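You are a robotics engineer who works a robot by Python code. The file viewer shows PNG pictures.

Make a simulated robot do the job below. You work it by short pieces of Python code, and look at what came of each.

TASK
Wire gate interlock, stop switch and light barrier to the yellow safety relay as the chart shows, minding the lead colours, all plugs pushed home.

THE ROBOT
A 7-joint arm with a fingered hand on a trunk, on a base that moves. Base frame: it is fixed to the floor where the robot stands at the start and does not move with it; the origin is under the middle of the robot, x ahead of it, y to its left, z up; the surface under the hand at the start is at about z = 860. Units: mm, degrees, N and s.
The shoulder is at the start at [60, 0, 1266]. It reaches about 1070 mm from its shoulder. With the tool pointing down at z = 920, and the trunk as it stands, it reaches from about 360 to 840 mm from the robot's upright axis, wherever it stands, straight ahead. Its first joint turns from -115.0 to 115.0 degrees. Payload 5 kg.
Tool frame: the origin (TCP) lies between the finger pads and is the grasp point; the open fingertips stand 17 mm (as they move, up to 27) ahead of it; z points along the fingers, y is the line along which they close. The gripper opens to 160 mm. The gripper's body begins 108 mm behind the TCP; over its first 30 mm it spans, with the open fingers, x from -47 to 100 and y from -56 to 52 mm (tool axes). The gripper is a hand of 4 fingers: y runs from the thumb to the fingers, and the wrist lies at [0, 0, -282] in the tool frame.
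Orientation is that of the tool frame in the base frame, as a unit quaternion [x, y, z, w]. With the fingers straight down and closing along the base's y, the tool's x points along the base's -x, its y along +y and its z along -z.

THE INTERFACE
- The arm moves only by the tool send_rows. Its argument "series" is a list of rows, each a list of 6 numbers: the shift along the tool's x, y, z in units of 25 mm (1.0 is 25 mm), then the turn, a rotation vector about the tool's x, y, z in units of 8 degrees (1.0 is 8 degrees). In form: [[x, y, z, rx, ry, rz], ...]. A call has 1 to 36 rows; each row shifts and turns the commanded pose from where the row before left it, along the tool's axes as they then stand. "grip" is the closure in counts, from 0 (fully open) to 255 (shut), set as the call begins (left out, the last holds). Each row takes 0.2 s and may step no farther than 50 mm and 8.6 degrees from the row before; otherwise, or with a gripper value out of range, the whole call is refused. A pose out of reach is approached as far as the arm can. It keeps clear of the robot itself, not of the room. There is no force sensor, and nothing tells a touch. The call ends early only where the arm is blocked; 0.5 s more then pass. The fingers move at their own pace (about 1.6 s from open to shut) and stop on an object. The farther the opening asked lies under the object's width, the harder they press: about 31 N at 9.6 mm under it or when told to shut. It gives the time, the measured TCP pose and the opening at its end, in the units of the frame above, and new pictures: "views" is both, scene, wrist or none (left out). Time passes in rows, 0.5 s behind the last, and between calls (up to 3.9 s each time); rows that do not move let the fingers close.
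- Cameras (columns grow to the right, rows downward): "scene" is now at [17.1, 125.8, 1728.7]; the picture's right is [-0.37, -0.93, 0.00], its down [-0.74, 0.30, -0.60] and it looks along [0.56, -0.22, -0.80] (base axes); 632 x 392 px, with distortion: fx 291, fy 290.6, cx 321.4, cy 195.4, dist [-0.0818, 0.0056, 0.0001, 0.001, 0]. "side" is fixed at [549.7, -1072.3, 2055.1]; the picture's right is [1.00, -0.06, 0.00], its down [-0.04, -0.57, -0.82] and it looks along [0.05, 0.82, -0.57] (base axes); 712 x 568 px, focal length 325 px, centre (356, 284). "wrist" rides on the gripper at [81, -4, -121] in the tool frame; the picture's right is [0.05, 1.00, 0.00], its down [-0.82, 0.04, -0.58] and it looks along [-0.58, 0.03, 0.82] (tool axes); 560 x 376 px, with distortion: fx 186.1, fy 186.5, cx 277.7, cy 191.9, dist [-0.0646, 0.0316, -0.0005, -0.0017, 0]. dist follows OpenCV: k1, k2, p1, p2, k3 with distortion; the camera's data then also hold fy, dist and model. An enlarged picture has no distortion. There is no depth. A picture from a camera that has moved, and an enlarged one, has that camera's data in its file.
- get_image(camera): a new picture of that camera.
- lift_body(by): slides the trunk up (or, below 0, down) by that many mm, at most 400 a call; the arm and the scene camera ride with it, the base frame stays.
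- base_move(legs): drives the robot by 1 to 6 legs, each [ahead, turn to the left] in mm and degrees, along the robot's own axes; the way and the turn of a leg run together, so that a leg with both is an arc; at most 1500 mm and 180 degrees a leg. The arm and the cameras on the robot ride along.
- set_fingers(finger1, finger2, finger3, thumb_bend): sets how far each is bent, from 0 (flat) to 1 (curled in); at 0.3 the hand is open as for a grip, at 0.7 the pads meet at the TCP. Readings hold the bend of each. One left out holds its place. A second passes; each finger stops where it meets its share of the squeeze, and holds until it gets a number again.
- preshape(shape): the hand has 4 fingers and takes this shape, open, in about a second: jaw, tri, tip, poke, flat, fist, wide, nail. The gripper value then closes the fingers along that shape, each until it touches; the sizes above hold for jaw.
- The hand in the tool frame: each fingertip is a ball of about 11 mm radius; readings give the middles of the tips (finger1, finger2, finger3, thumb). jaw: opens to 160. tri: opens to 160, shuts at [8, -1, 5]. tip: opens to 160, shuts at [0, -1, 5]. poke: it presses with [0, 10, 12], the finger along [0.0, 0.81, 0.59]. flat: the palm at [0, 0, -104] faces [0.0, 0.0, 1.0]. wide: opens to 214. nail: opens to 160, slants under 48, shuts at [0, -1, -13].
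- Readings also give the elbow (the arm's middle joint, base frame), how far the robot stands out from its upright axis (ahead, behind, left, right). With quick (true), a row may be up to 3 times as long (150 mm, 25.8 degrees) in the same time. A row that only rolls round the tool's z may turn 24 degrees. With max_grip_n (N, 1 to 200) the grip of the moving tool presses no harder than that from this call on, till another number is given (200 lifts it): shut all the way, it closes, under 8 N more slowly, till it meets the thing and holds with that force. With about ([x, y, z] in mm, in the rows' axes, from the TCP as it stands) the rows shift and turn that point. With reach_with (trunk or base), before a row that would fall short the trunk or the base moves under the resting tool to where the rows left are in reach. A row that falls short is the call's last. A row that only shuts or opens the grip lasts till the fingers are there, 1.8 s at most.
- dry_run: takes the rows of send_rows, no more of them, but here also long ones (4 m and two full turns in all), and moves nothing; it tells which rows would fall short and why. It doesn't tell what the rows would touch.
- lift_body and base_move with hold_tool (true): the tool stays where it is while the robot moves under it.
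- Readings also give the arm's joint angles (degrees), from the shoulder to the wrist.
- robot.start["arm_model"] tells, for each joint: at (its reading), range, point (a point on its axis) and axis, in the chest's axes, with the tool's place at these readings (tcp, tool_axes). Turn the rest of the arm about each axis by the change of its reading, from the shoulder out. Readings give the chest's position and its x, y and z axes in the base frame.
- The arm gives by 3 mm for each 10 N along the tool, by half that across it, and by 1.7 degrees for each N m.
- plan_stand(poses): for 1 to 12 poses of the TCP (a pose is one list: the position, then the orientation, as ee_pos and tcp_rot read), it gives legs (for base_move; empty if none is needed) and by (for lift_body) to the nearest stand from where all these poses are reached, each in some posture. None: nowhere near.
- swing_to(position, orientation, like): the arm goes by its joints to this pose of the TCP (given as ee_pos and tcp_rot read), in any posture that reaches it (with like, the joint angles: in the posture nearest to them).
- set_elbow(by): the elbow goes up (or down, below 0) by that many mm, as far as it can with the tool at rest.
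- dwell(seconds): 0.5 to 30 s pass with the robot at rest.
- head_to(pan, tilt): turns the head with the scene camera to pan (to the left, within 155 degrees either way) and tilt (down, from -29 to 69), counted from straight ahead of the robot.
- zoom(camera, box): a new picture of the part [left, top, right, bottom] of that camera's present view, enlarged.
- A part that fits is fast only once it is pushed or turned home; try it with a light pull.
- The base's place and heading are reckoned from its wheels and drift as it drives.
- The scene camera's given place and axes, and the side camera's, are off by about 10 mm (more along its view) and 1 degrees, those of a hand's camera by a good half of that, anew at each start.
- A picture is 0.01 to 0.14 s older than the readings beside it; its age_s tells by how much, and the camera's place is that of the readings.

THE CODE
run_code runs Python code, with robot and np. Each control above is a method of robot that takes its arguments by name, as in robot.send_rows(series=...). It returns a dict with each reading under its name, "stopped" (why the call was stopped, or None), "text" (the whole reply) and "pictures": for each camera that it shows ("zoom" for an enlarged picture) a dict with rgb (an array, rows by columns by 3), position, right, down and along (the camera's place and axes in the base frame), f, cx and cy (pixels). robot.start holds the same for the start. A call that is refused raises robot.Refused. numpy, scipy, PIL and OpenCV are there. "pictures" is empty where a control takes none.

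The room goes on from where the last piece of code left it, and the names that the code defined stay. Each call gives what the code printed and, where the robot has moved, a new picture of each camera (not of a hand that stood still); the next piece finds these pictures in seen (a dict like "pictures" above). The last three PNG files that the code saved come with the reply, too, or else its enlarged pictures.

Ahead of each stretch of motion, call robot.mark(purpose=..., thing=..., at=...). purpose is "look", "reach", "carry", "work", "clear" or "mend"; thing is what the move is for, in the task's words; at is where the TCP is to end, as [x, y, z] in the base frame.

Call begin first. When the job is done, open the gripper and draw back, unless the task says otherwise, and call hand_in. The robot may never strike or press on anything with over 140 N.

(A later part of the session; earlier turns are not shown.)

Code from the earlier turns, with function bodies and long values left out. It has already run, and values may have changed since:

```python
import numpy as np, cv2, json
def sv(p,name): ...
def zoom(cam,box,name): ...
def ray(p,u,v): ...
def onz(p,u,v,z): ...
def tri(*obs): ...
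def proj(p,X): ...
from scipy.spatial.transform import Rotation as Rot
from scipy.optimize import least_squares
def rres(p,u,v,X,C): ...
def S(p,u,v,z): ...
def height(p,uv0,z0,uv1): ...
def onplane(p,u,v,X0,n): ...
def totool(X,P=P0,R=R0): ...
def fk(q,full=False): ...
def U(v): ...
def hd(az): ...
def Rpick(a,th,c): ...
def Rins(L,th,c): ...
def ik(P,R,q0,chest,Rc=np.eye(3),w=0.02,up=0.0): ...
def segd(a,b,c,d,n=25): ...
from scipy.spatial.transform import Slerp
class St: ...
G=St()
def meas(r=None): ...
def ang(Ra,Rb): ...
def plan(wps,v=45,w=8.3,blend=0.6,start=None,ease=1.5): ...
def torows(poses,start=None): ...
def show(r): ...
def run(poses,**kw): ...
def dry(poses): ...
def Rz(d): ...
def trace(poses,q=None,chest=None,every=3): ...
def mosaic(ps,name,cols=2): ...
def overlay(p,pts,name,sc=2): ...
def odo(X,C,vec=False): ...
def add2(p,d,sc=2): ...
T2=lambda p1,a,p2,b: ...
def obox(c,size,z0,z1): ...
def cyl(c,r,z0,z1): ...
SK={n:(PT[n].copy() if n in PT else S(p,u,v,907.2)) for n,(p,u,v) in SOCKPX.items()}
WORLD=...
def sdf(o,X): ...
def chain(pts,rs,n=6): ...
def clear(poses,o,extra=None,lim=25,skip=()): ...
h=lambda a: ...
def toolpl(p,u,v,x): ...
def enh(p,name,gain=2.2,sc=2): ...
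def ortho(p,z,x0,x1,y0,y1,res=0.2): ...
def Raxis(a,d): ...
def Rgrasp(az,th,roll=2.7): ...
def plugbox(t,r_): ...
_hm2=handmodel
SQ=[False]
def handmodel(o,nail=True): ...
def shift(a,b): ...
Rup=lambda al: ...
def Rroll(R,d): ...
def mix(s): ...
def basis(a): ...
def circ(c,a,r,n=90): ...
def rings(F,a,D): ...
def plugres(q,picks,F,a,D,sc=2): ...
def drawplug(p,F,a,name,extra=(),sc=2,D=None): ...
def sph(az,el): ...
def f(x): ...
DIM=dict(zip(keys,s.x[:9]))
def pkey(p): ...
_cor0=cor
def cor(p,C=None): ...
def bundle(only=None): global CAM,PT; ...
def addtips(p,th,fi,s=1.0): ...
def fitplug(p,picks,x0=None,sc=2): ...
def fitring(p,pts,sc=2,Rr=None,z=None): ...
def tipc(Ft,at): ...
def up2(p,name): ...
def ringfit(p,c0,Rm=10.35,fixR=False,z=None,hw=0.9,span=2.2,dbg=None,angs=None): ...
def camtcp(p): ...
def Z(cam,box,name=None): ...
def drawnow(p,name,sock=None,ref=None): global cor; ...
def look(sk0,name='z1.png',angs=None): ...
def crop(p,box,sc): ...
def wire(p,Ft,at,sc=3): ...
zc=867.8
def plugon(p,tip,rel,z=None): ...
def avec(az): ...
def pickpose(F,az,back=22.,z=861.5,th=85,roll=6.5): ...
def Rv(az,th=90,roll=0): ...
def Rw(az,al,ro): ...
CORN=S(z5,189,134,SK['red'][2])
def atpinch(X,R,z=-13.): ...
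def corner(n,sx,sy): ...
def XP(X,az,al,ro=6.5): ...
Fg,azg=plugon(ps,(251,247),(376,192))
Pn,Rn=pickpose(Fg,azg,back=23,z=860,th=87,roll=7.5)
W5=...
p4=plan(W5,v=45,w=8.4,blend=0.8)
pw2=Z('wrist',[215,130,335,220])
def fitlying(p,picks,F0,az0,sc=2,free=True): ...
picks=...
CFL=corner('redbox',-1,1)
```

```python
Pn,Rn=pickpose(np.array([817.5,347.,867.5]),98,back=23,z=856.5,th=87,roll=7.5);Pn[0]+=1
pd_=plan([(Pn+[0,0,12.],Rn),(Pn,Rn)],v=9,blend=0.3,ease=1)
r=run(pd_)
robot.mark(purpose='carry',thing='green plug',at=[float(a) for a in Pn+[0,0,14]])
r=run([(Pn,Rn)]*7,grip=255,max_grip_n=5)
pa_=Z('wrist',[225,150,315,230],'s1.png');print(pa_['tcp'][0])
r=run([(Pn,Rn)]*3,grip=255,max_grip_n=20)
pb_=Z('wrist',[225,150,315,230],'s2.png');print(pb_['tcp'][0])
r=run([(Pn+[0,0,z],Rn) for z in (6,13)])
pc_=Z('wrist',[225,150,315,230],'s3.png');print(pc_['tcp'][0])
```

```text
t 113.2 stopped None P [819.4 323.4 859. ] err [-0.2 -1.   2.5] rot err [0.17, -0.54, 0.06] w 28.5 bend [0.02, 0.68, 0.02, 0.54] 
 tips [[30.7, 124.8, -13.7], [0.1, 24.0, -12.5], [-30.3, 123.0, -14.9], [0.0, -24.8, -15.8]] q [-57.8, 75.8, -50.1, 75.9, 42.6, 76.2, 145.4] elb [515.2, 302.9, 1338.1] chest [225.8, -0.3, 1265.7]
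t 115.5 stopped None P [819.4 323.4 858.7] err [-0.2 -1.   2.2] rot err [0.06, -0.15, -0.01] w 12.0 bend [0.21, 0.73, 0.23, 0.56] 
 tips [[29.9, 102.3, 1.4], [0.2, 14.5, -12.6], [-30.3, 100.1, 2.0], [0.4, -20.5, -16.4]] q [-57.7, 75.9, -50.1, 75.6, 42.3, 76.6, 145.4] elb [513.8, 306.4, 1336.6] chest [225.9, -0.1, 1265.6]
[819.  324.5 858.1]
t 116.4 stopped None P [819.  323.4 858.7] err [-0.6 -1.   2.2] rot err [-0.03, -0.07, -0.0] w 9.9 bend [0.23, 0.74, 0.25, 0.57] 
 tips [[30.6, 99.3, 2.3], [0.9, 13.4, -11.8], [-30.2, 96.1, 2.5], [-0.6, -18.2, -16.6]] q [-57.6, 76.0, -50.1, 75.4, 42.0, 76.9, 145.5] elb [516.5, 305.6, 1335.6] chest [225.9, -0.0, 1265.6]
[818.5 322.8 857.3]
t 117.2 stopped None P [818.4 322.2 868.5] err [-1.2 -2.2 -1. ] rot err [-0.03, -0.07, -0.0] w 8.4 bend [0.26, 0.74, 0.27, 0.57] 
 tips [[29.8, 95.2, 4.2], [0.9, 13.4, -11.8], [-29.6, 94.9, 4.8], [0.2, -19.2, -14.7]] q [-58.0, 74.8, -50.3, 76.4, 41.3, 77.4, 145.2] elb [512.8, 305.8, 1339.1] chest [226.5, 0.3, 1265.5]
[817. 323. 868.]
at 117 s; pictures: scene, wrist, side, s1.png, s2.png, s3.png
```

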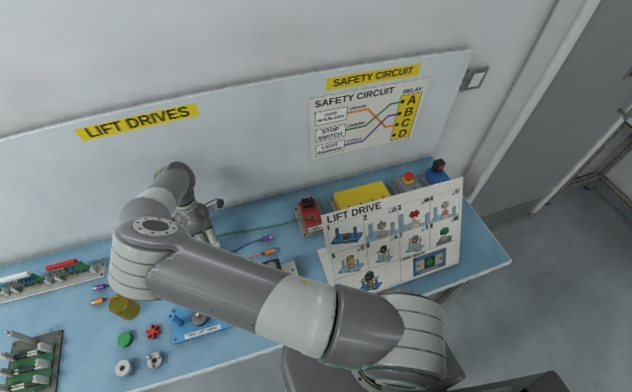

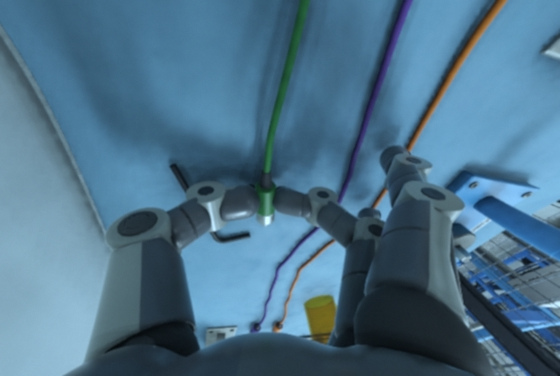

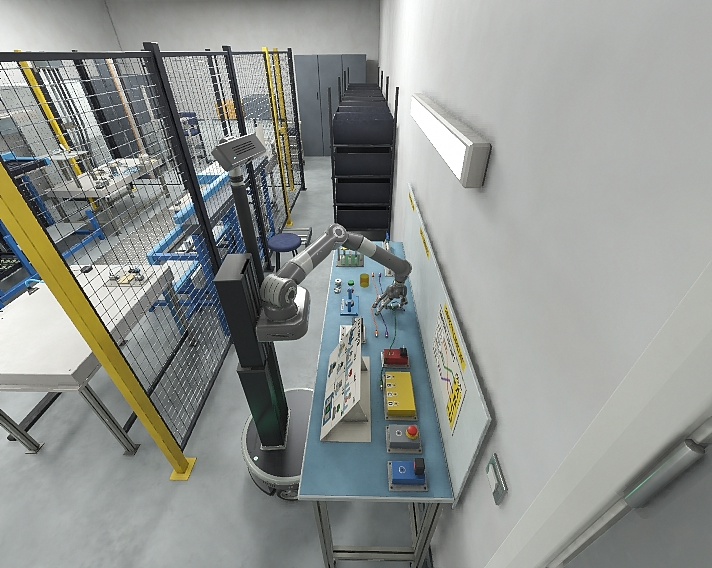

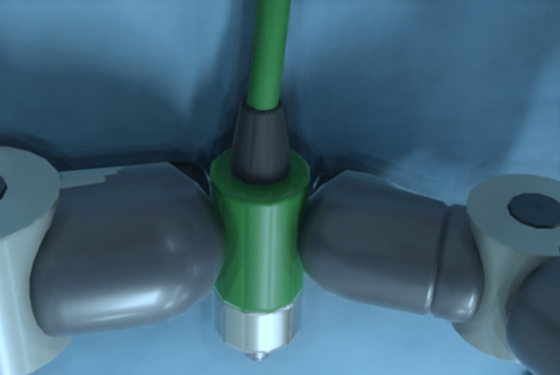

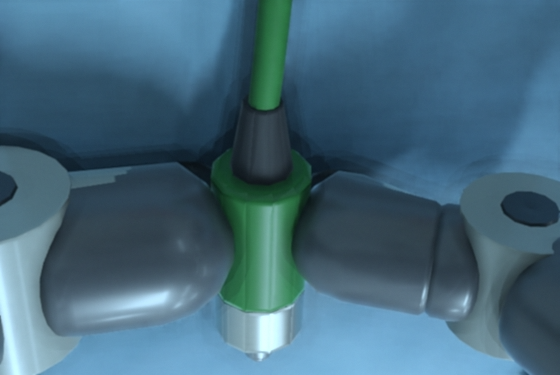

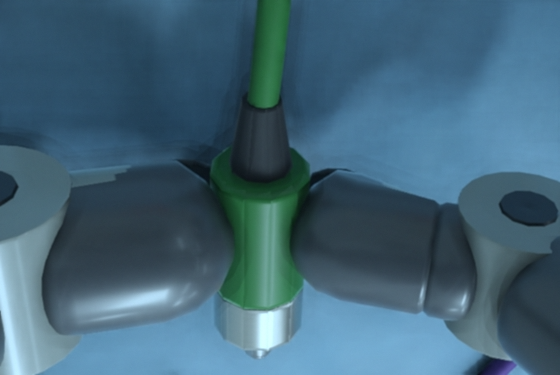

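```python
def shift(a,b,box):
    x0,y0,x1,y1=box;g=lambda p:cv2.cvtColor(p['rgb'],cv2.COLOR_RGB2GRAY).astype(np.float32)
    A=g(a)[y0:y1,x0:x1];B=g(b)[max(0,y0-20):y1+20,x0-20:x1+20];m=cv2.matchTemplate(cv2.resize(B,None,fx=4,fy=4,interpolation=cv2.INTER_CUBIC),cv2.resize(A,None,fx=4,fy=4,interpolation=cv2.INTER_CUBIC),cv2.TM_CCOEFF_NORMED)
    _,v,_,l=cv2.minMaxLoc(m);return (l[0]/4-20,l[1]/4-(y0-max(0,y0-20)),round(v,2))
def track(a,b): print('relief',shift(a,b,(240,85,285,120)),'back',shift(a,b,(232,165,290,210)),'junc',shift(a,b,(230,292,290,320)),'pin',shift(a,b,(238,338,280,358)))
pd1=Z('wrist',[225,150,315,230],'s1.png');track(pb_,pc_);track(pc_,pd1)
r=robot.dwell(seconds=2);G.last=r;show(r)
pd2=Z('wrist',[225,150,315,230],'s2.png');track(pd1,pd2)
```

```text
relief (-1.0, -2.0, 0.99) back (-1.25, -2.5, 1.0) junc (-1.0, -2.5, 0.99) pin (-0.75, -2.75, 0.99)
relief (0.0, 0.0, 1.0) back (0.0, 0.0, 1.0) junc (0.0, 0.0, 1.0) pin (0.0, 0.0, 1.0)
t 119.2 stopped None P [818.4 322.2 868.8] err [-1.2 -2.2 -0.7] rot err [-0.03, -0.07, -0.0] w 7.7 bend [0.27, 0.73, 0.27, 0.57] 
 tips [[30.3, 95.0, 4.7], [0.9, 13.4, -11.8], [-29.7, 94.0, 4.8], [0.2, -19.2, -14.7]] q [-58.0, 74.8, -50.3, 76.4, 41.3, 77.4, 145.2] elb [512.8, 305.8, 1339.1] chest [226.3, 0.2, 1265.5]
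relief (0.0, -1.25, 1.0) back (0.25, -1.25, 1.0) junc (0.0, -1.25, 1.0) pin (0.0, -1.5, 0.99)
at 119 s; pictures: scene, wrist, side, s1.png, s2.png
```

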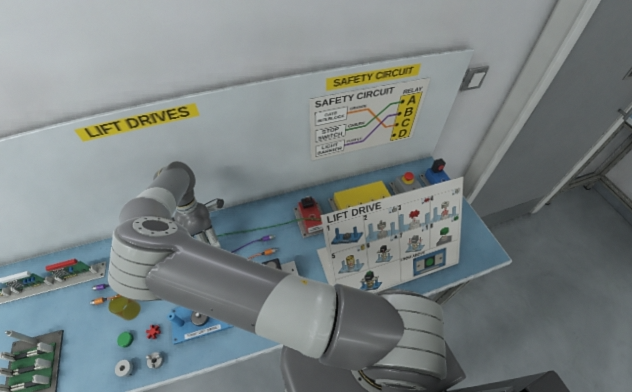

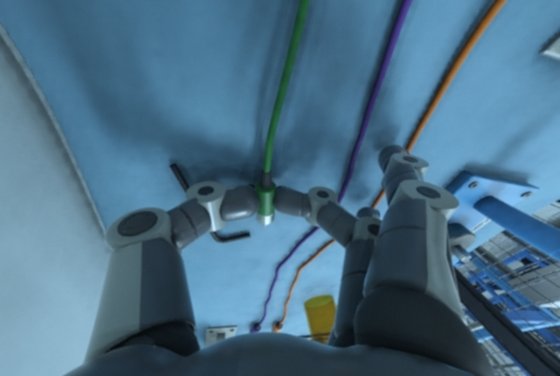

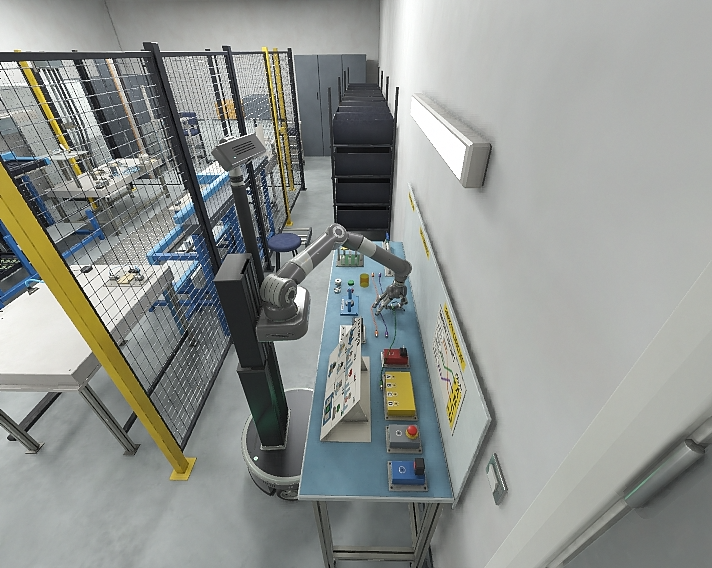

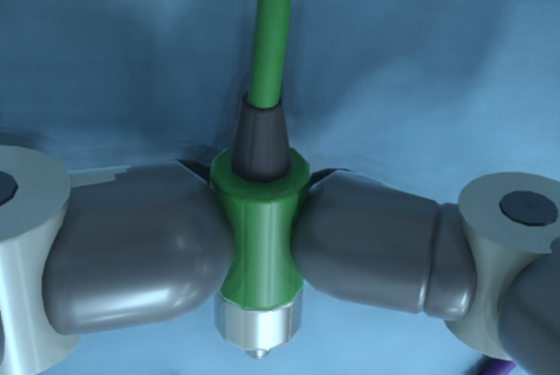

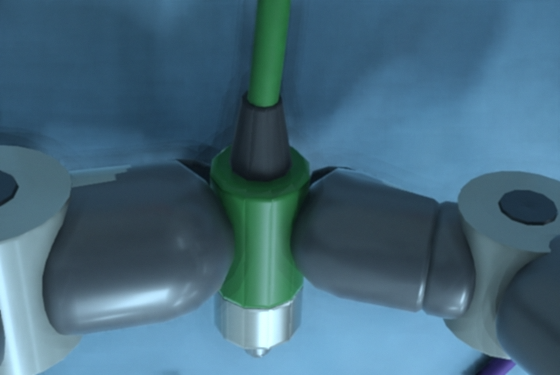

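```python
_hm3=handmodel
FX=[(95.,4.5)]
def handmodel(o,nail=True):
    H=_hm2(o,nail)
    if SQ[0]:
        y,z=FX[0]
        for n,x in(('f1',30),('f3',-30)): H[n]=chain([(x,y,z),(x,y-6,-26),(x,70,-62),(x,38,-108)],[12,15,16,16])
    return H
SQ[0]=True
W6=[(G.P+[0,-3,35.],G.R),([810,225,1060],Rw(92,22,6)),([785,90,1250],Rw(84,40,3)),([742,-75,1420],Rw(75,52,0)),([738,-85,1505],Rw(76,55,0))]
p5=plan(W6,v=48,w=8.3,blend=0.9,ease=2)
Pa,Ra=W6[-1];Pa=np.array(Pa,float);Pb=np.array([803,245,1445.]);Rb=Rw(88,60,3)
n=14;t=np.arange(1,n+1)/n;sm=np.where(t<.5,2*t*t,1-2*(1-t)**2);sl=Slerp([0,1],Rot.from_matrix([Ra,Rb]))
p5b=[(np.r_[Pa[:2]+(Pb-Pa)[:2]*s,Pa[2]+(Pb[2]-Pa[2])*max(0,(s-.55)/.45)**1.5],sl(s).as_matrix()) for s in sm]
print(len(p5),len(p5b));clear(p5+p5b,14,lim=30);q=trace(p5+p5b,every=5);dry(p5+p5b)
Rh=Rw(230,12,10);Xc=CORN+np.array([1,0,0])-avec(230)*3+np.array([0,0,8.])
W7=[([803,238,1385],Rw(90,55,4)),([800,195,1325],Rw(98,42,5)),([785,120,1235],Rw(135,22,6)),([762,35,1125],Rw(185,8,7)),([735,-50,1005],Rw(222,10,9)),(atpinch(Xc,Rh)+[0,0,34.],Rh)]
p6=plan(W7,v=45,w=8.4,blend=0.8,start=(Pb,Rb));print(len(p6));clear(p6,14,lim=30);q=trace(p6,q=q,every=5)
for az in(224,228,232):
  for al,ro in((12,10),(20,10),(24,12)):
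    R=Rw(az,al,ro);print(az,al,ro,end=' ');clear([(atpinch(Xc,R),R)],16,lim=15)
```

```text
19 14
[(('f1', 'table'), (15.3, 0)), (('f3', 'table'), (18.7, 0)), (('thumb', 'table'), (19.5, 0)), (('f2', 'table'), (22.1, 0)), (('thumb', 'allen'), (22.8, 0))]
0 [819. 322. 881.] [-58.  74. -51.  77.  41.  78. 145.] e0.0 elb [ 512.  305. 1351.] card 366
5 [ 808.  218. 1068.] [-54.  52. -62.  99.  42.  93. 120.] e0.0 elb [ 499.  236. 1489.] card 276
10 [ 783.   86. 1251.] [-45.  34. -74. 105.  27. 116. 104.] e0.0 elb [ 471.  131. 1582.] card 227
15 [ 745.  -62. 1418.] [-25.  23. -76.  94.   2. 149.  85.] e0.0 elb [ 445.   32. 1619.] card 319
20 [ 741.  -72. 1505.] [-10.  16. -58.  82.  -8. 160.  88.] e0.0 elb [ 415.  -12. 1632.] card 398
25 [ 770.   80. 1505.] [-27.  11. -54.  87.  16. 132. 120.] e0.0 elb [ 386.   15. 1641.] card 417
30 [ 800.  232. 1453.] [-37.  16. -47.  90.  32. 114. 131.] e0.0 elb [ 409.   56. 1630.] card 441
32 [ 803.  245. 1445.] [-37.  17. -46.  90.  34. 113. 131.] e0.0 elb [ 414.   62. 1628.] card 442
33 every row is in reach
fingertips at the last pose, as now bent (base frame): [[706.0, 237.0, 1422.0], [790.0, 235.0, 1452.0], [711.0, 267.0, 1473.0], [822.0, 231.0, 1451.0]]
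22
[(('cam', 'wall'), (22.2, 10)), (('f1', 'key'), (25.8, 21)), (('thumb', 'redbox'), (27.1, 21))]
0 [ 803.  243. 1430.] [-37.  18. -46.  91.  33. 113. 130.] e0.0 elb [ 418.   65. 1626.] card 431
5 [ 794.  163. 1286.] [-33.  31. -44.  83.   4. 122. 101.] e0.0 elb [ 487.   97. 1584.] card 292
10 [ 778.   93. 1200.] [-37.  32. -42.  88.  -9. 105.  77.] e0.0 elb [ 486.  117. 1578.] card 202
15 [ 758.   22. 1107.] [-40.  28. -41. 108.  -8.  68.  57.] e0.0 elb [ 461.  115. 1593.] card 144
20 [727. -67. 948.] [-32.  40. -36. 122.  10.  30.  22.] e0.0 elb [ 531.  128. 1539.] card 110
21 [726. -72. 934.] [-31.  42. -35. 123.  12.  27.  20.] e0.0 elb [ 540.  129. 1531.] card 108
224 12 10 [(('f3', 'relay'), (1.5, 0)), (('thumb', 'redbox'), (1.7, 0)), (('f2', 'redbox'), (6.3, 0))]
224 20 10 [(('thumb', 'redbox'), (1.6, 0)), (('f3', 'relay'), (6.2, 0)), (('f2', 'redbox'), (6.3, 0)), (('f1', 'key'), (7.8, 0)), (('f1', 'relay'), (13.2, 0))]
224 24 12 [(('thumb', 'redbox'), (1.2, 0)), (('f1', 'key'), (4.4, 0)), (('f2', 'redbox'), (6.7, 0)), (('f1', 'relay'), (11.4, 0)), (('f3', 'relay'), (11.8, 0))]
228 12 10 [(('f3', 'relay'), (1.5, 0)), (('thumb', 'redbox'), (2.3, 0)), (('f2', 'redbox'), (5.5, 0)), (('f1', 'key'), (12.0, 0))]
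228 20 10 [(('thumb', 'redbox'), (2.4, 0)), (('f1', 'key'), (4.2, 0)), (('f2', 'redbox'), (5.5, 0)), (('f3', 'relay'), (6.2, 0))]
228 24 12 [(('f1', 'key'), (1.0, 0)), (('thumb', 'redbox'), (2.0, 0)), (('f2', 'redbox'), (6.0, 0)), (('f3', 'relay'), (11.8, 0))]
232 12 10 [(('f3', 'relay'), (1.5, 0)), (('thumb', 'redbox'), (2.8, 0)), (('f2', 'redbox'), (4.7, 0)), (('f1', 'key'), (7.6, 0))]
232 20 10 [(('f1', 'key'), (1.0, 0)), (('thumb', 'redbox'), (3.1, 0)), (('f2', 'redbox'), (4.7, 0)), (('f3', 'relay'), (6.2, 0)), (('f1', 'keyblock'), (13.3, 0))]
232 24 12 [(('f1', 'key'), (-1.6, 0)), (('thumb', 'redbox'), (2.8, 0)), (('f2', 'redbox'), (5.2, 0)), (('f3', 'relay'), (11.8, 0)), (('f1', 'keyblock'), (12.1, 0))]
at 119 s; pictures: scene, wrist, side
```

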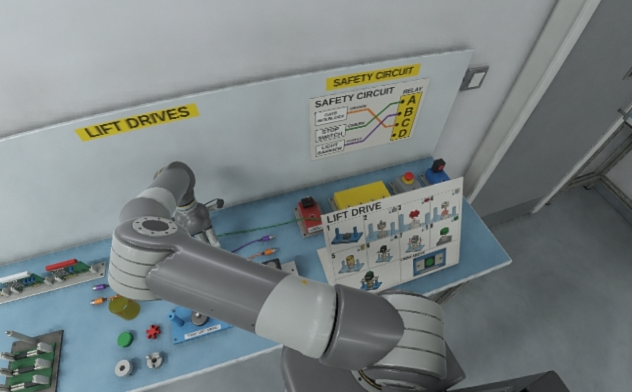

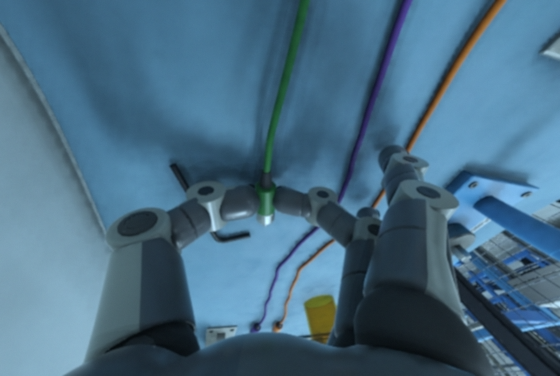

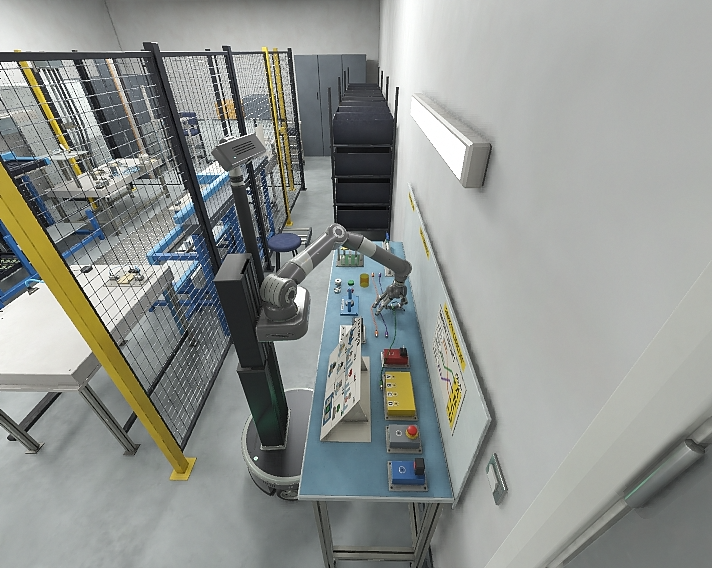

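```python
Rh=Rw(226,17,11);Xc=CORN+np.array([1,0,0])-avec(226)*3+np.array([0,0,8.])
W7[-2]=([735,-50,1005],Rw(220,13,10));W7[-1]=(atpinch(Xc,Rh)+[0,0,32.],Rh)
robot.mark(purpose='carry',thing='green lead',at=[float(a) for a in W7[-1][0]])
r=run(p5+p5b)
pe=Z('wrist',[225,150,315,230],'s1.png');track(pd2,pe)
pd=Z('side',[330,200,470,340],'s2.png')
if r['gripper_width']>4 and not r['stopped']:
    p6=plan(W7,v=45,w=8.4,blend=0.8);r=run(p6)
    pw2=Z('wrist',[215,140,335,230]);up2(pw2,'s3.png')
```

```text
t 126.3 stopped None P [ 803.4  242.7 1444.5] err [ 0.4 -2.3 -0.5] rot err [-0.22, 0.08, -0.24] w 7.3 bend [0.27, 0.74, 0.27, 0.88] 
 tips [[30.3, 95.0, 4.7], [0.9, 13.4, -11.8], [-29.7, 94.0, 4.8], [-0.1, -18.6, -15.5]] q [-36.4, 16.6, -45.0, 90.1, 33.9, 112.2, 132.0] elb [414.2, 58.5, 1628.9] chest [225.6, -0.2, 1265.4]
relief (-1.0, -3.5, 0.7) back (-0.5, -13.0, 0.76) junc (-9.5, -1.0, 0.59) pin (-8.0, 12.25, 0.75)
t 131.8 stopped None P [725.6 -74.4 931.9] err [ 0.8 -1.6 -0.7] rot err [-0.23, 0.48, -0.0] w 7.3 bend [0.27, 0.74, 0.27, 0.88] 
 tips [[30.3, 95.0, 4.7], [0.9, 13.4, -11.8], [-29.7, 94.0, 4.8], [-0.1, -18.6, -15.5]] q [-22.8, 41.5, -23.2, 118.4, -17.4, 33.6, 49.2] elb [554.4, 94.0, 1530.8] chest [225.8, 0.1, 1265.4]
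at 132 s; pictures: scene, wrist, side, s1.png, s2.png, s3.png
```

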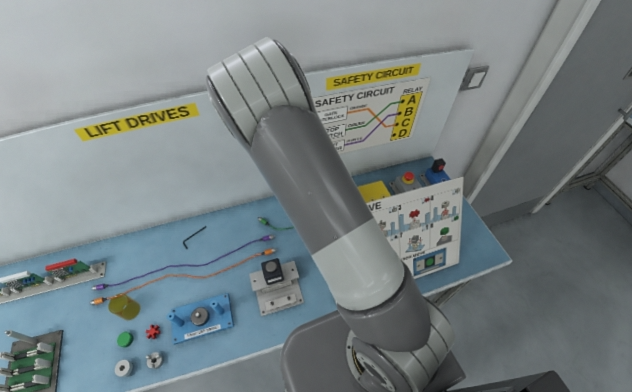

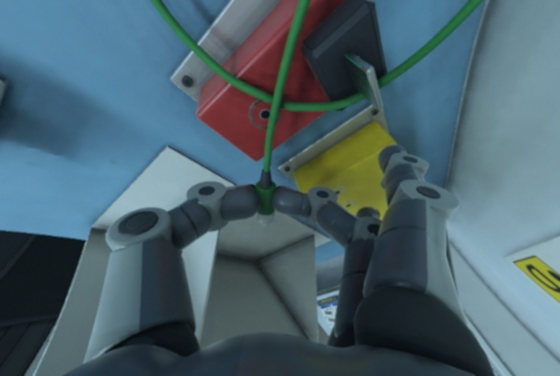

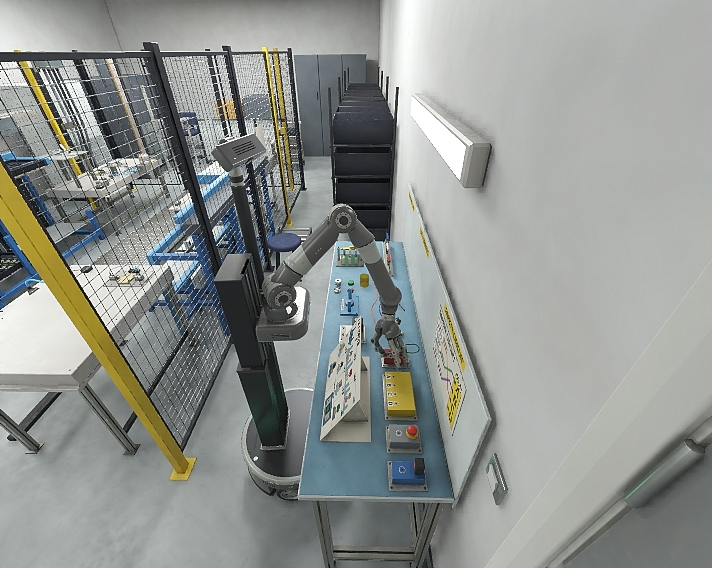

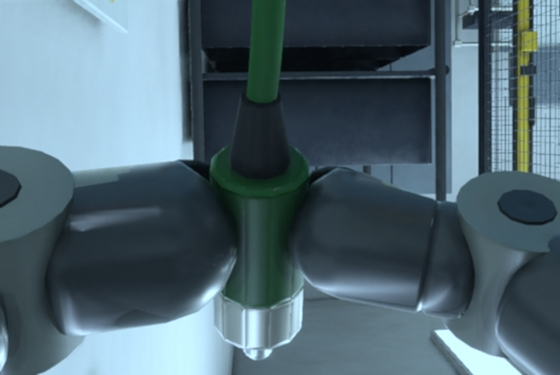

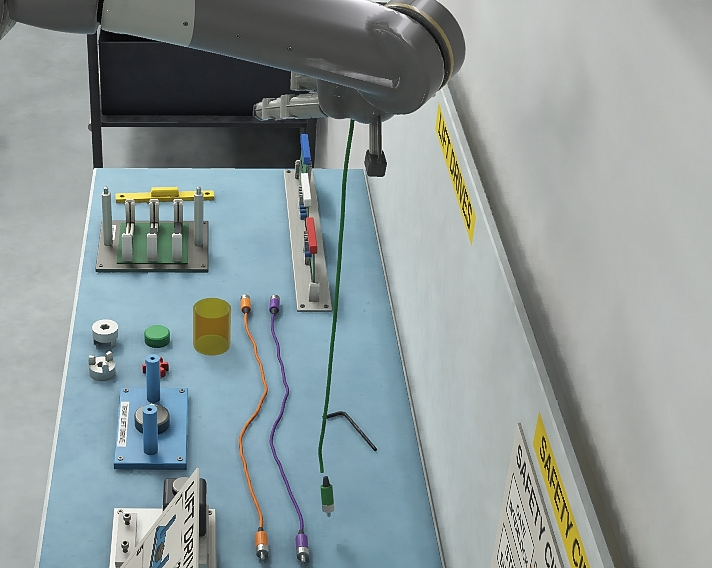

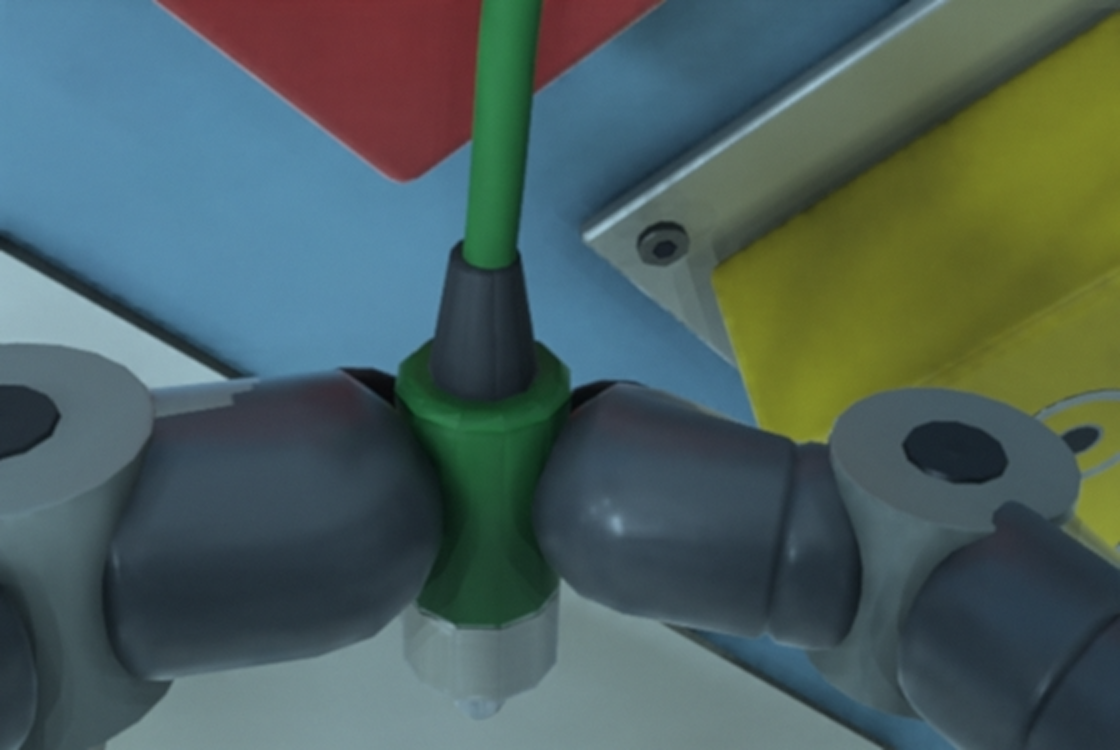

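```python
pd=Z('side',[360,305,440,385],'s2.png')
ps=Z('scene',[230,190,320,260],'s1.png')
pw3=Z('wrist',[100,0,520,230],'s3.png')
picks=dict(sil=[(397,395),(571,390),(404,620),(404,650),(559,600),(557,650)],junc=[(425,612),(458,627),(500,627),(540,610)],front=[(415,680),(445,697),(510,698),(545,678)],back=[(425,420),(480,430),(540,420)],rel=[(492,268)],pin=[(477,720)])
Ft,at=fitplug(pw2,picks,[-23,-1,-6,.05,0])
def dinfo(c=(0,-2.6,-13.6)):
    c=np.array(c);s=(c-Ft)@at;print('s %.1f'%s,'d',(Ft+at*s-c).round(1))
dinfo()
def S2(p,u,v,z,sc=2):
    q=_cor0(p);o,d=ray(q,(u+.5)/sc-.5,(v+.5)/sc-.5);return o+d*(z-o[2])/d[2]
def isect(a,b,c,d):
    t=np.linalg.solve(np.c_[(b-a)[:2],(c-d)[:2]],(c-a)[:2]);return a+t[0]*(b-a)
print(pw2['tcp'][0]);c_,*i_=ringfit(pw3,SK['red'],Rm=10.0,fixR=True);print('red',c_,i_)
for z in(904.6,906):
    e=[S2(pw2,*x,z) for x in[(157,1),(390,176),(662,1),(425,175)]];print(z,isect(*e),np.degrees(np.arctan2(*(e[0]-e[1])[1::-1])),np.degrees(np.arctan2(*(e[2]-e[3])[1::-1])))
```

```text
F tool [-24.5  -1.6  -5.4] axis [-1.0, 0.005, 0.021] theta 88.8 at x=0 [ 0.  -1.8 -5.9] rms 0.08
s -24.7 d [0.2 0.8 7.7]
[724.  -74.9 929.5]
red [760.9 -38.1 905.3] [10.0, 43, 0.127]
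904.6 [725.7 -64.3 904.6] 86.2423480681165 -3.852034802456717
906 [726.5 -63.2 906. ] 86.24234806811626 -3.8520348024567097
at 133 s; pictures: s2.png, s1.png, s3.png
```

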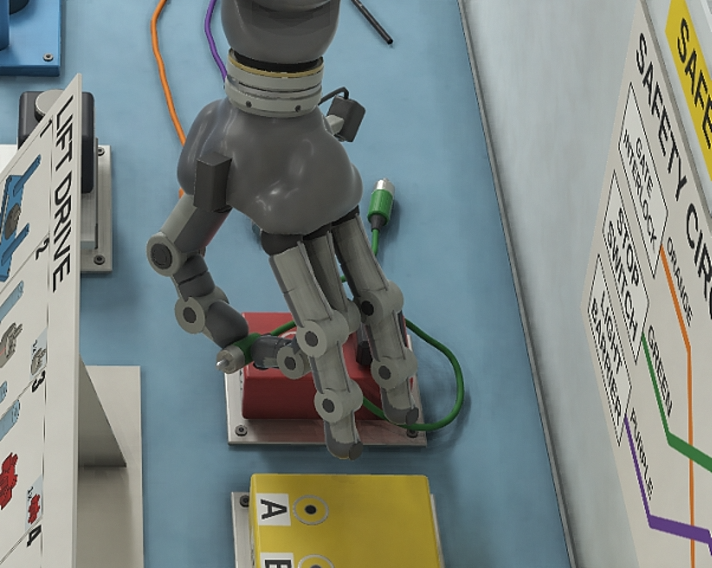

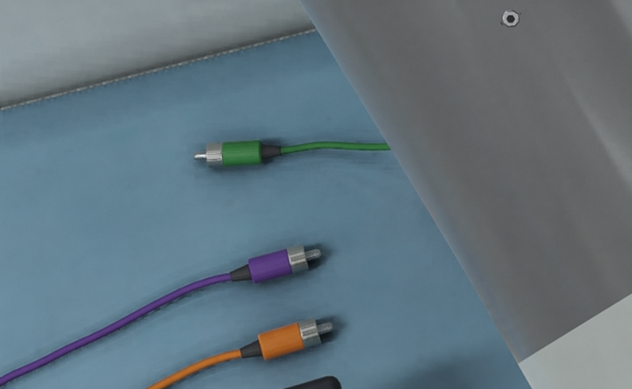

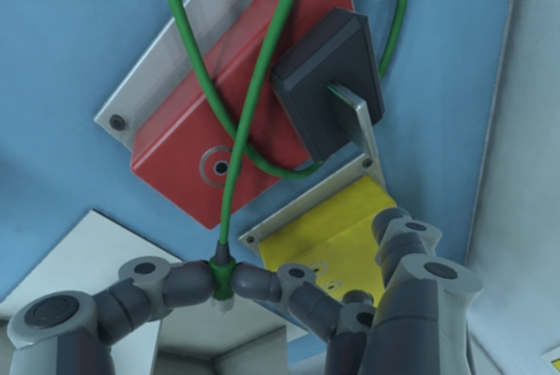

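```python
pk=Z('wrist',[290,0,470,170]);up2(pk,'s1.png')
print(G.P,pk['tcp'][0],meas()[0])
```

```text
[724.8 -72.8 932.6] [723.6 -75.5 929.4] [725.6 -74.4 931.9]
at 133 s; pictures: s1.png
```

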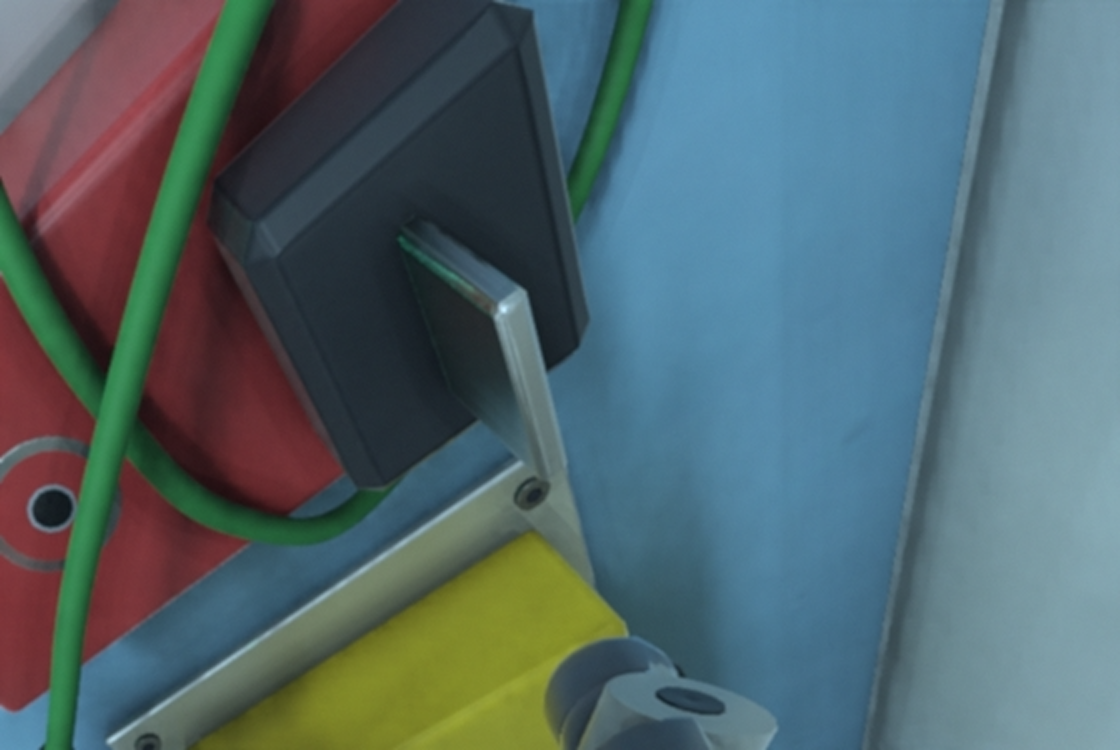

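```python
for z in (926,930,934):
    print(z,'keybase',S2(pk,412,228,z).round(1),'block',[S2(pk,*x,z).round(0)[:2].tolist() for x in[(275,257),(518,45),(578,345),(382,486)]])
for z in (950,954,958,962): print(z,S2(pk,512,298,z).round(1),S2(pk,552,474,z).round(1))
print('relay BL',S2(pk,627,625,905.5))
Cw=np.array([726.1,-63.7,905.3])
WORLD['redbox']=('box',np.r_[(Cw+hd(0)*55+hd(90)*26)[:2],882.4],np.array([55,26,22.9]),WORLD['redbox'][3])
FX[0]=(97.,3.5)
for az in(216,220,224):
  for al,ro in((17,11),(22,11),(25,12)):
    R=Rw(az,al,ro);print(az,al,ro,end=' ');clear([(Cw+avec(41)*3+[0,0,7.9]-R@np.array([0,-2.2,-13.6]),R)],16,lim=15)
```

```text
926 keybase [814.9 -33.4 926. ] block [[803.0, -25.0], [828.0, -27.0], [826.0, -60.0], [800.0, -58.0]]
930 keybase [814.  -31.1 930. ] block [[802.0, -23.0], [827.0, -25.0], [825.0, -57.0], [800.0, -55.0]]
934 keybase [813.1 -28.9 934. ] block [[802.0, -21.0], [826.0, -23.0], [823.0, -53.0], [799.0, -52.0]]
950 [814.3 -31.  950. ] [812.3 -51.4 950. ]
954 [813.2 -28.1 954. ] [811.3 -47.3 954. ]
958 [812.1 -25.2 958. ] [810.3 -43.2 958. ]
962 [811.  -22.3 962. ] [809.3 -39.2 962. ]
relay BL [ 826.2 -146.6  905.5]
216 17 11 [(('thumb', 'redbox'), (-1.6, 0)), (('f1', 'relay'), (6.3, 0)), (('f2', 'redbox'), (6.7, 0)), (('f3', 'relay'), (7.6, 0)), (('f1', 'key'), (13.8, 0))]
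216 22 11 [(('thumb', 'redbox'), (-1.6, 0)), (('f1', 'relay'), (4.4, 0)), (('f2', 'redbox'), (6.7, 0)), (('f1', 'key'), (7.9, 0)), (('f3', 'relay'), (10.5, 0))]
216 25 12 [(('thumb', 'redbox'), (-1.8, 0)), (('f1', 'relay'), (3.3, 0)), (('f1', 'key'), (4.7, 0)), (('f2', 'redbox'), (6.9, 0)), (('f3', 'relay'), (14.0, 0))]
220 17 11 [(('thumb', 'redbox'), (-0.8, 0)), (('f2', 'redbox'), (5.9, 0)), (('f3', 'relay'), (7.6, 0)), (('f1', 'key'), (9.6, 0)), (('f1', 'relay'), (12.2, 0))]
220 22 11 [(('thumb', 'redbox'), (-0.8, 0)), (('f1', 'key'), (4.7, 0)), (('f2', 'redbox'), (6.0, 0)), (('f1', 'relay'), (10.3, 0)), (('f3', 'relay'), (10.5, 0))]
220 25 12 [(('thumb', 'redbox'), (-1.0, 0)), (('f1', 'key'), (2.1, 0)), (('f2', 'redbox'), (6.2, 0)), (('f1', 'relay'), (9.1, 0)), (('f3', 'relay'), (14.0, 0))]
224 17 11 [(('thumb', 'redbox'), (0.0, 0)), (('f2', 'redbox'), (5.2, 0)), (('f1', 'key'), (6.0, 0)), (('f3', 'relay'), (7.6, 0))]
224 22 11 [(('thumb', 'redbox'), (0.0, 0)), (('f1', 'key'), (0.6, 0)), (('f2', 'redbox'), (5.2, 0)), (('f3', 'relay'), (10.5, 0))]
224 25 12 [(('f1', 'key'), (-2.1, 0)), (('thumb', 'redbox'), (-0.2, 0)), (('f2', 'redbox'), (5.5, 0)), (('f3', 'relay'), (14.0, 0))]
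at 133 s; pictures: none, as the robot has not moved
```

```python
WORLD['key']=('box',np.array([813.3,-41.5,928.]),np.array([2,11,23.]),WORLD['key'][3]);WORLD['keyblock']=('box',np.array([814.,-41.5,916.]),np.array([15,19,12.]),WORLD['key'][3])
PC=np.array([0,-2.2,-13.6]);dc=G.P-pw2['tcp'][0];dc[2]=2.3;print(dc)
def AP(X,R): return (np.array(X,float)-R@PC,R)
Xs=Cw+dc+avec(41)*2.5+avec(131)*0.7
R1=Rw(223,17,10);R2=Rw(223,23,10)
robot.mark(purpose='work',thing='green plug',at=[float(a) for a in AP(Xs+[0,0,7.9],R2)[0]])
r=run(plan([AP(Xs+[0,0,27],R1),AP(Xs+[0,0,16],R1)],v=8,blend=0.3,ease=1))
pa_=Z('wrist',[215,140,335,230],'s1.png');print(pa_['tcp'][0])
r=run([AP(Xs+[0,0,16],R1)]+plan([AP(Xs+[0,0,6.5],R2)],v=2.5,w=2,blend=0,ease=0),max_grip_n=4)
pw2=Z('wrist',[215,140,335,230]);up2(pw2,'s2.png');print(pw2['tcp'][0])
pd=Z('side',[372,335,426,378],'s3.png')
```

```text
[0.8 2.  2.3]
t 134.7 stopped None P [727.3 -67.  911.3] err [-1.1 -1.6  0.1] rot err [0.24, 0.02, -0.16] w 7.3 bend [0.27, 0.74, 0.27, 0.88] 
 tips [[30.3, 95.0, 4.7], [0.9, 13.4, -11.8], [-29.7, 94.0, 4.8], [-0.1, -18.6, -15.5]] q [-21.2, 44.5, -21.5, 116.1, -14.9, 33.9, 50.1] elb [569.4, 93.6, 1515.6] chest [225.5, 0.0, 1265.4]
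[727.3 -69.1 908.8]
t 136.4 stopped None P [725.3 -68.2 906.2] err [-2.1 -1.9  4. ] rot err [0.09, 0.07, -0.21] w 10.6 bend [0.22, 0.73, 0.22, 0.89] 
 tips [[29.8, 101.0, 2.6], [-0.1, 14.6, -11.1], [-29.8, 100.8, 1.4], [-0.1, -17.9, -16.3]] q [-24.3, 48.6, -23.2, 111.6, -17.4, 41.7, 50.6] elb [579.5, 116.4, 1494.6] chest [226.7, -0.0, 1265.0]
[723.8 -68.8 905.3]
at 136 s; pictures: scene, wrist, side, s1.png, s2.png, s3.png
```

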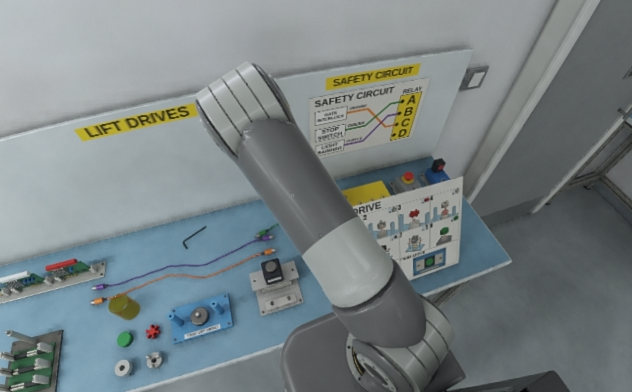

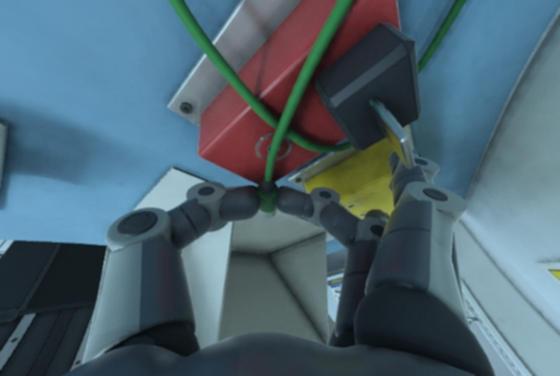

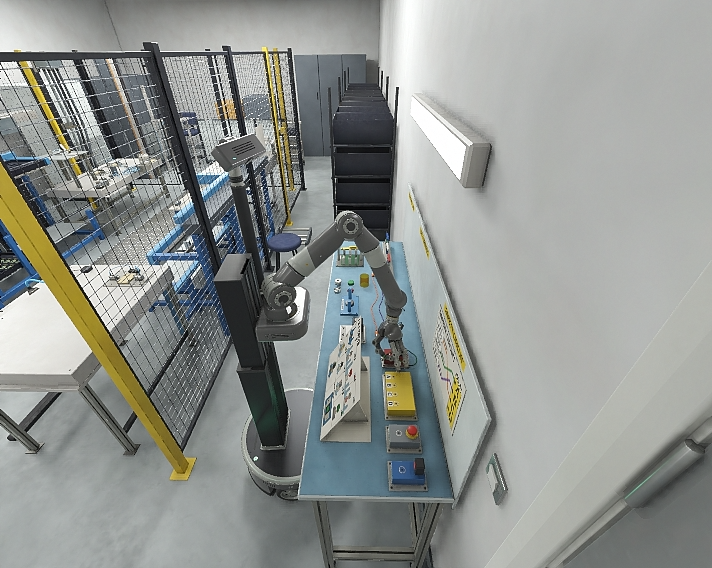

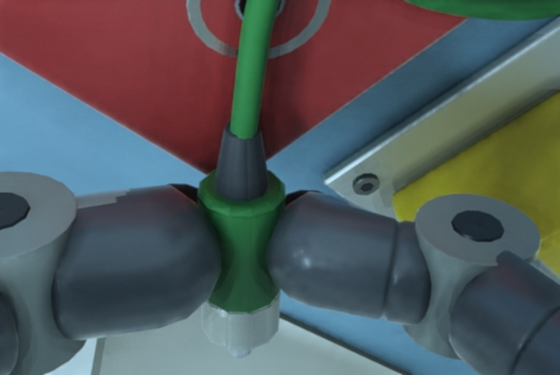

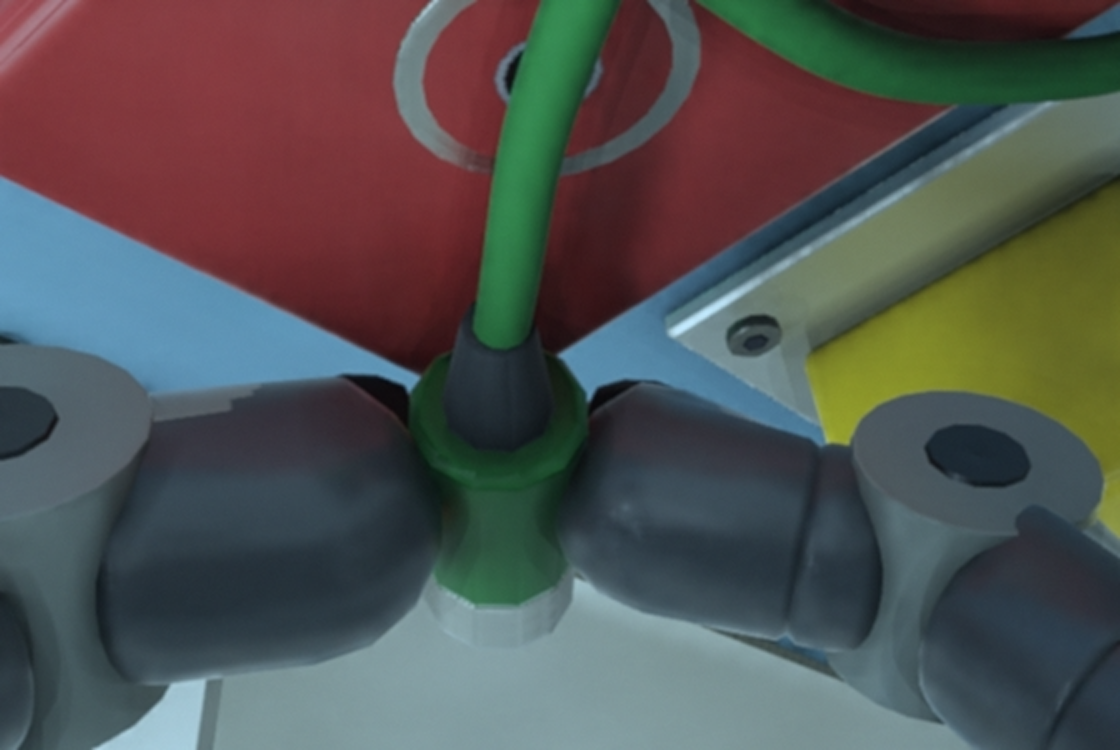

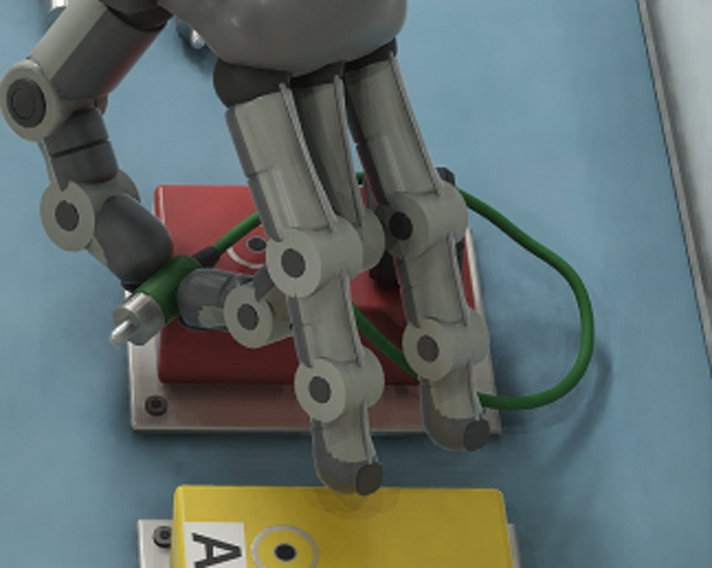

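```python
picks=dict(sil=[(410,420),(588,410),(425,592),(573,585)],junc=[(440,587),(470,603),(520,603),(550,586)],front=[(432,618),(450,636),(480,646),(515,644),(552,630),(568,608)],back=[(440,470),(470,487),(530,486),(562,470)],rel=[(500,348),(478,340),(525,342)],rel0=[(495,450),(455,432),(540,435)])
Ft,at=fitplug(pw2,picks,[-21,-1,-1,.4,0]);dinfo((0,-1.7,-13.7));drawnow(pw2,'s1.png')
e=[S2(pw2,*x,905.5) for x in[(1,176),(410,372),(950,108),(562,355)]];c=isect(*e);P,R=pw2['tcp'];print('corner',c,'pinch',P+R@PC,'along',(P+R@PC-c)@avec(43),'lat',(P+R@PC-c)@avec(133),'axis',R@at)
print(ringfit(pw2,np.array([761,-38.5,905.5]),Rm=10.0,fixR=True))
```

```text
F tool [-20.1  -0.1   0.4] axis [-0.915, 0.003, 0.404] theta 66.2 at x=0 [ 0.  -0.2 -8.5] rms 0.15
s -24.0 d [1.9 1.5 4.4]
corner [725.3 -64.5 905.5] pinch [724.7 -62.  917.3] along 1.308463445008934 lat 2.1733519155762635 axis [-0.7 -0.7 -0. ]
(array([760.5, -38.1, 906.4]), 10.0, 44, 0.046)
at 136 s; pictures: s1.png
```

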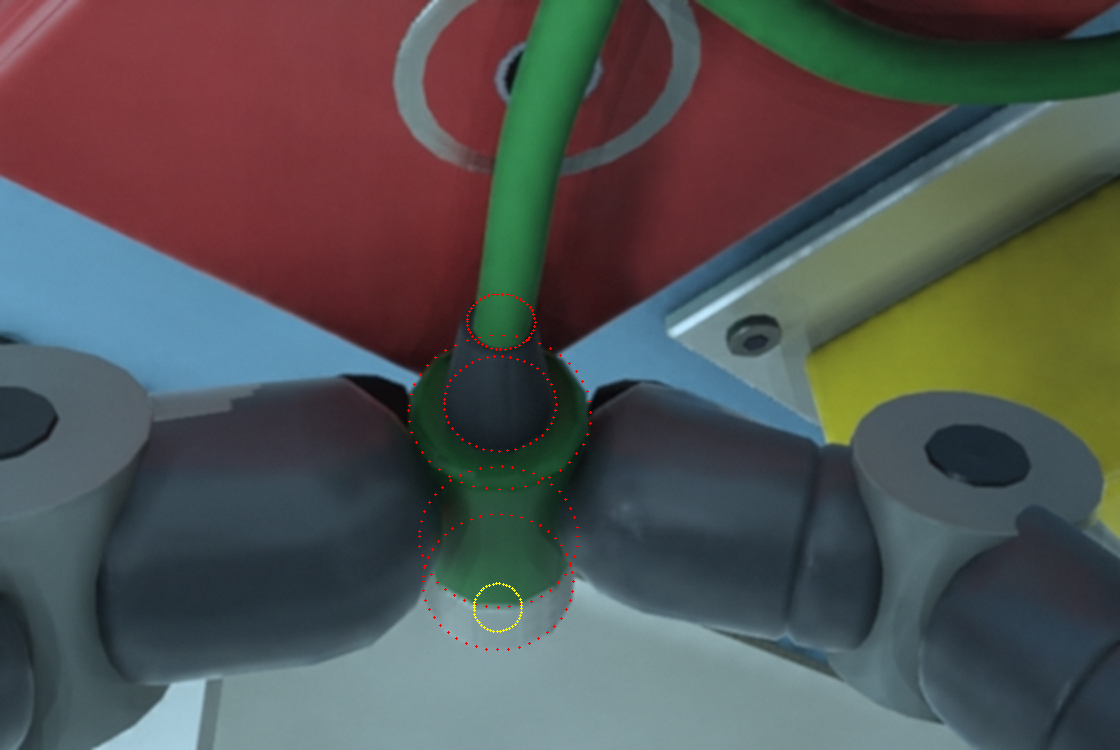

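```python
r=run([(G.P+[0,0,-z],G.R) for z in (1.5,3)])
pw3=Z('wrist',[215,140,335,230]);up2(pw3,'s2.png');print(pw3['tcp'][0])
print(ringfit(pw3,np.array([761,-38.5,905.5]),Rm=10.0,fixR=True))
print(shift(pw2,pw3,(222,145,278,245)),shift(pw2,pw3,(215,285,285,320)))
```

```text
t 137.2 stopped None P [725.2 -67.6 905. ] err [-2.2 -1.3  5.8] rot err [0.09, 0.07, -0.21] w 11.2 bend [0.19, 0.73, 0.19, 0.89] 
 tips [[30.0, 104.5, -0.3], [-0.1, 14.6, -11.1], [-29.8, 104.9, -2.1], [0.6, -17.5, -17.2]] q [-24.3, 48.7, -23.1, 111.6, -17.3, 41.5, 50.6] elb [576.3, 112.6, 1495.2] chest [226.2, -0.1, 1265.1]
[724.5 -67.7 902.7]
(array([761.6, -37.2, 904.6]), 10.0, 46, 0.045)
(3.0, 3.0, 0.99) (2.25, 2.75, 0.99)
at 137 s; pictures: scene, wrist, side, s2.png
```

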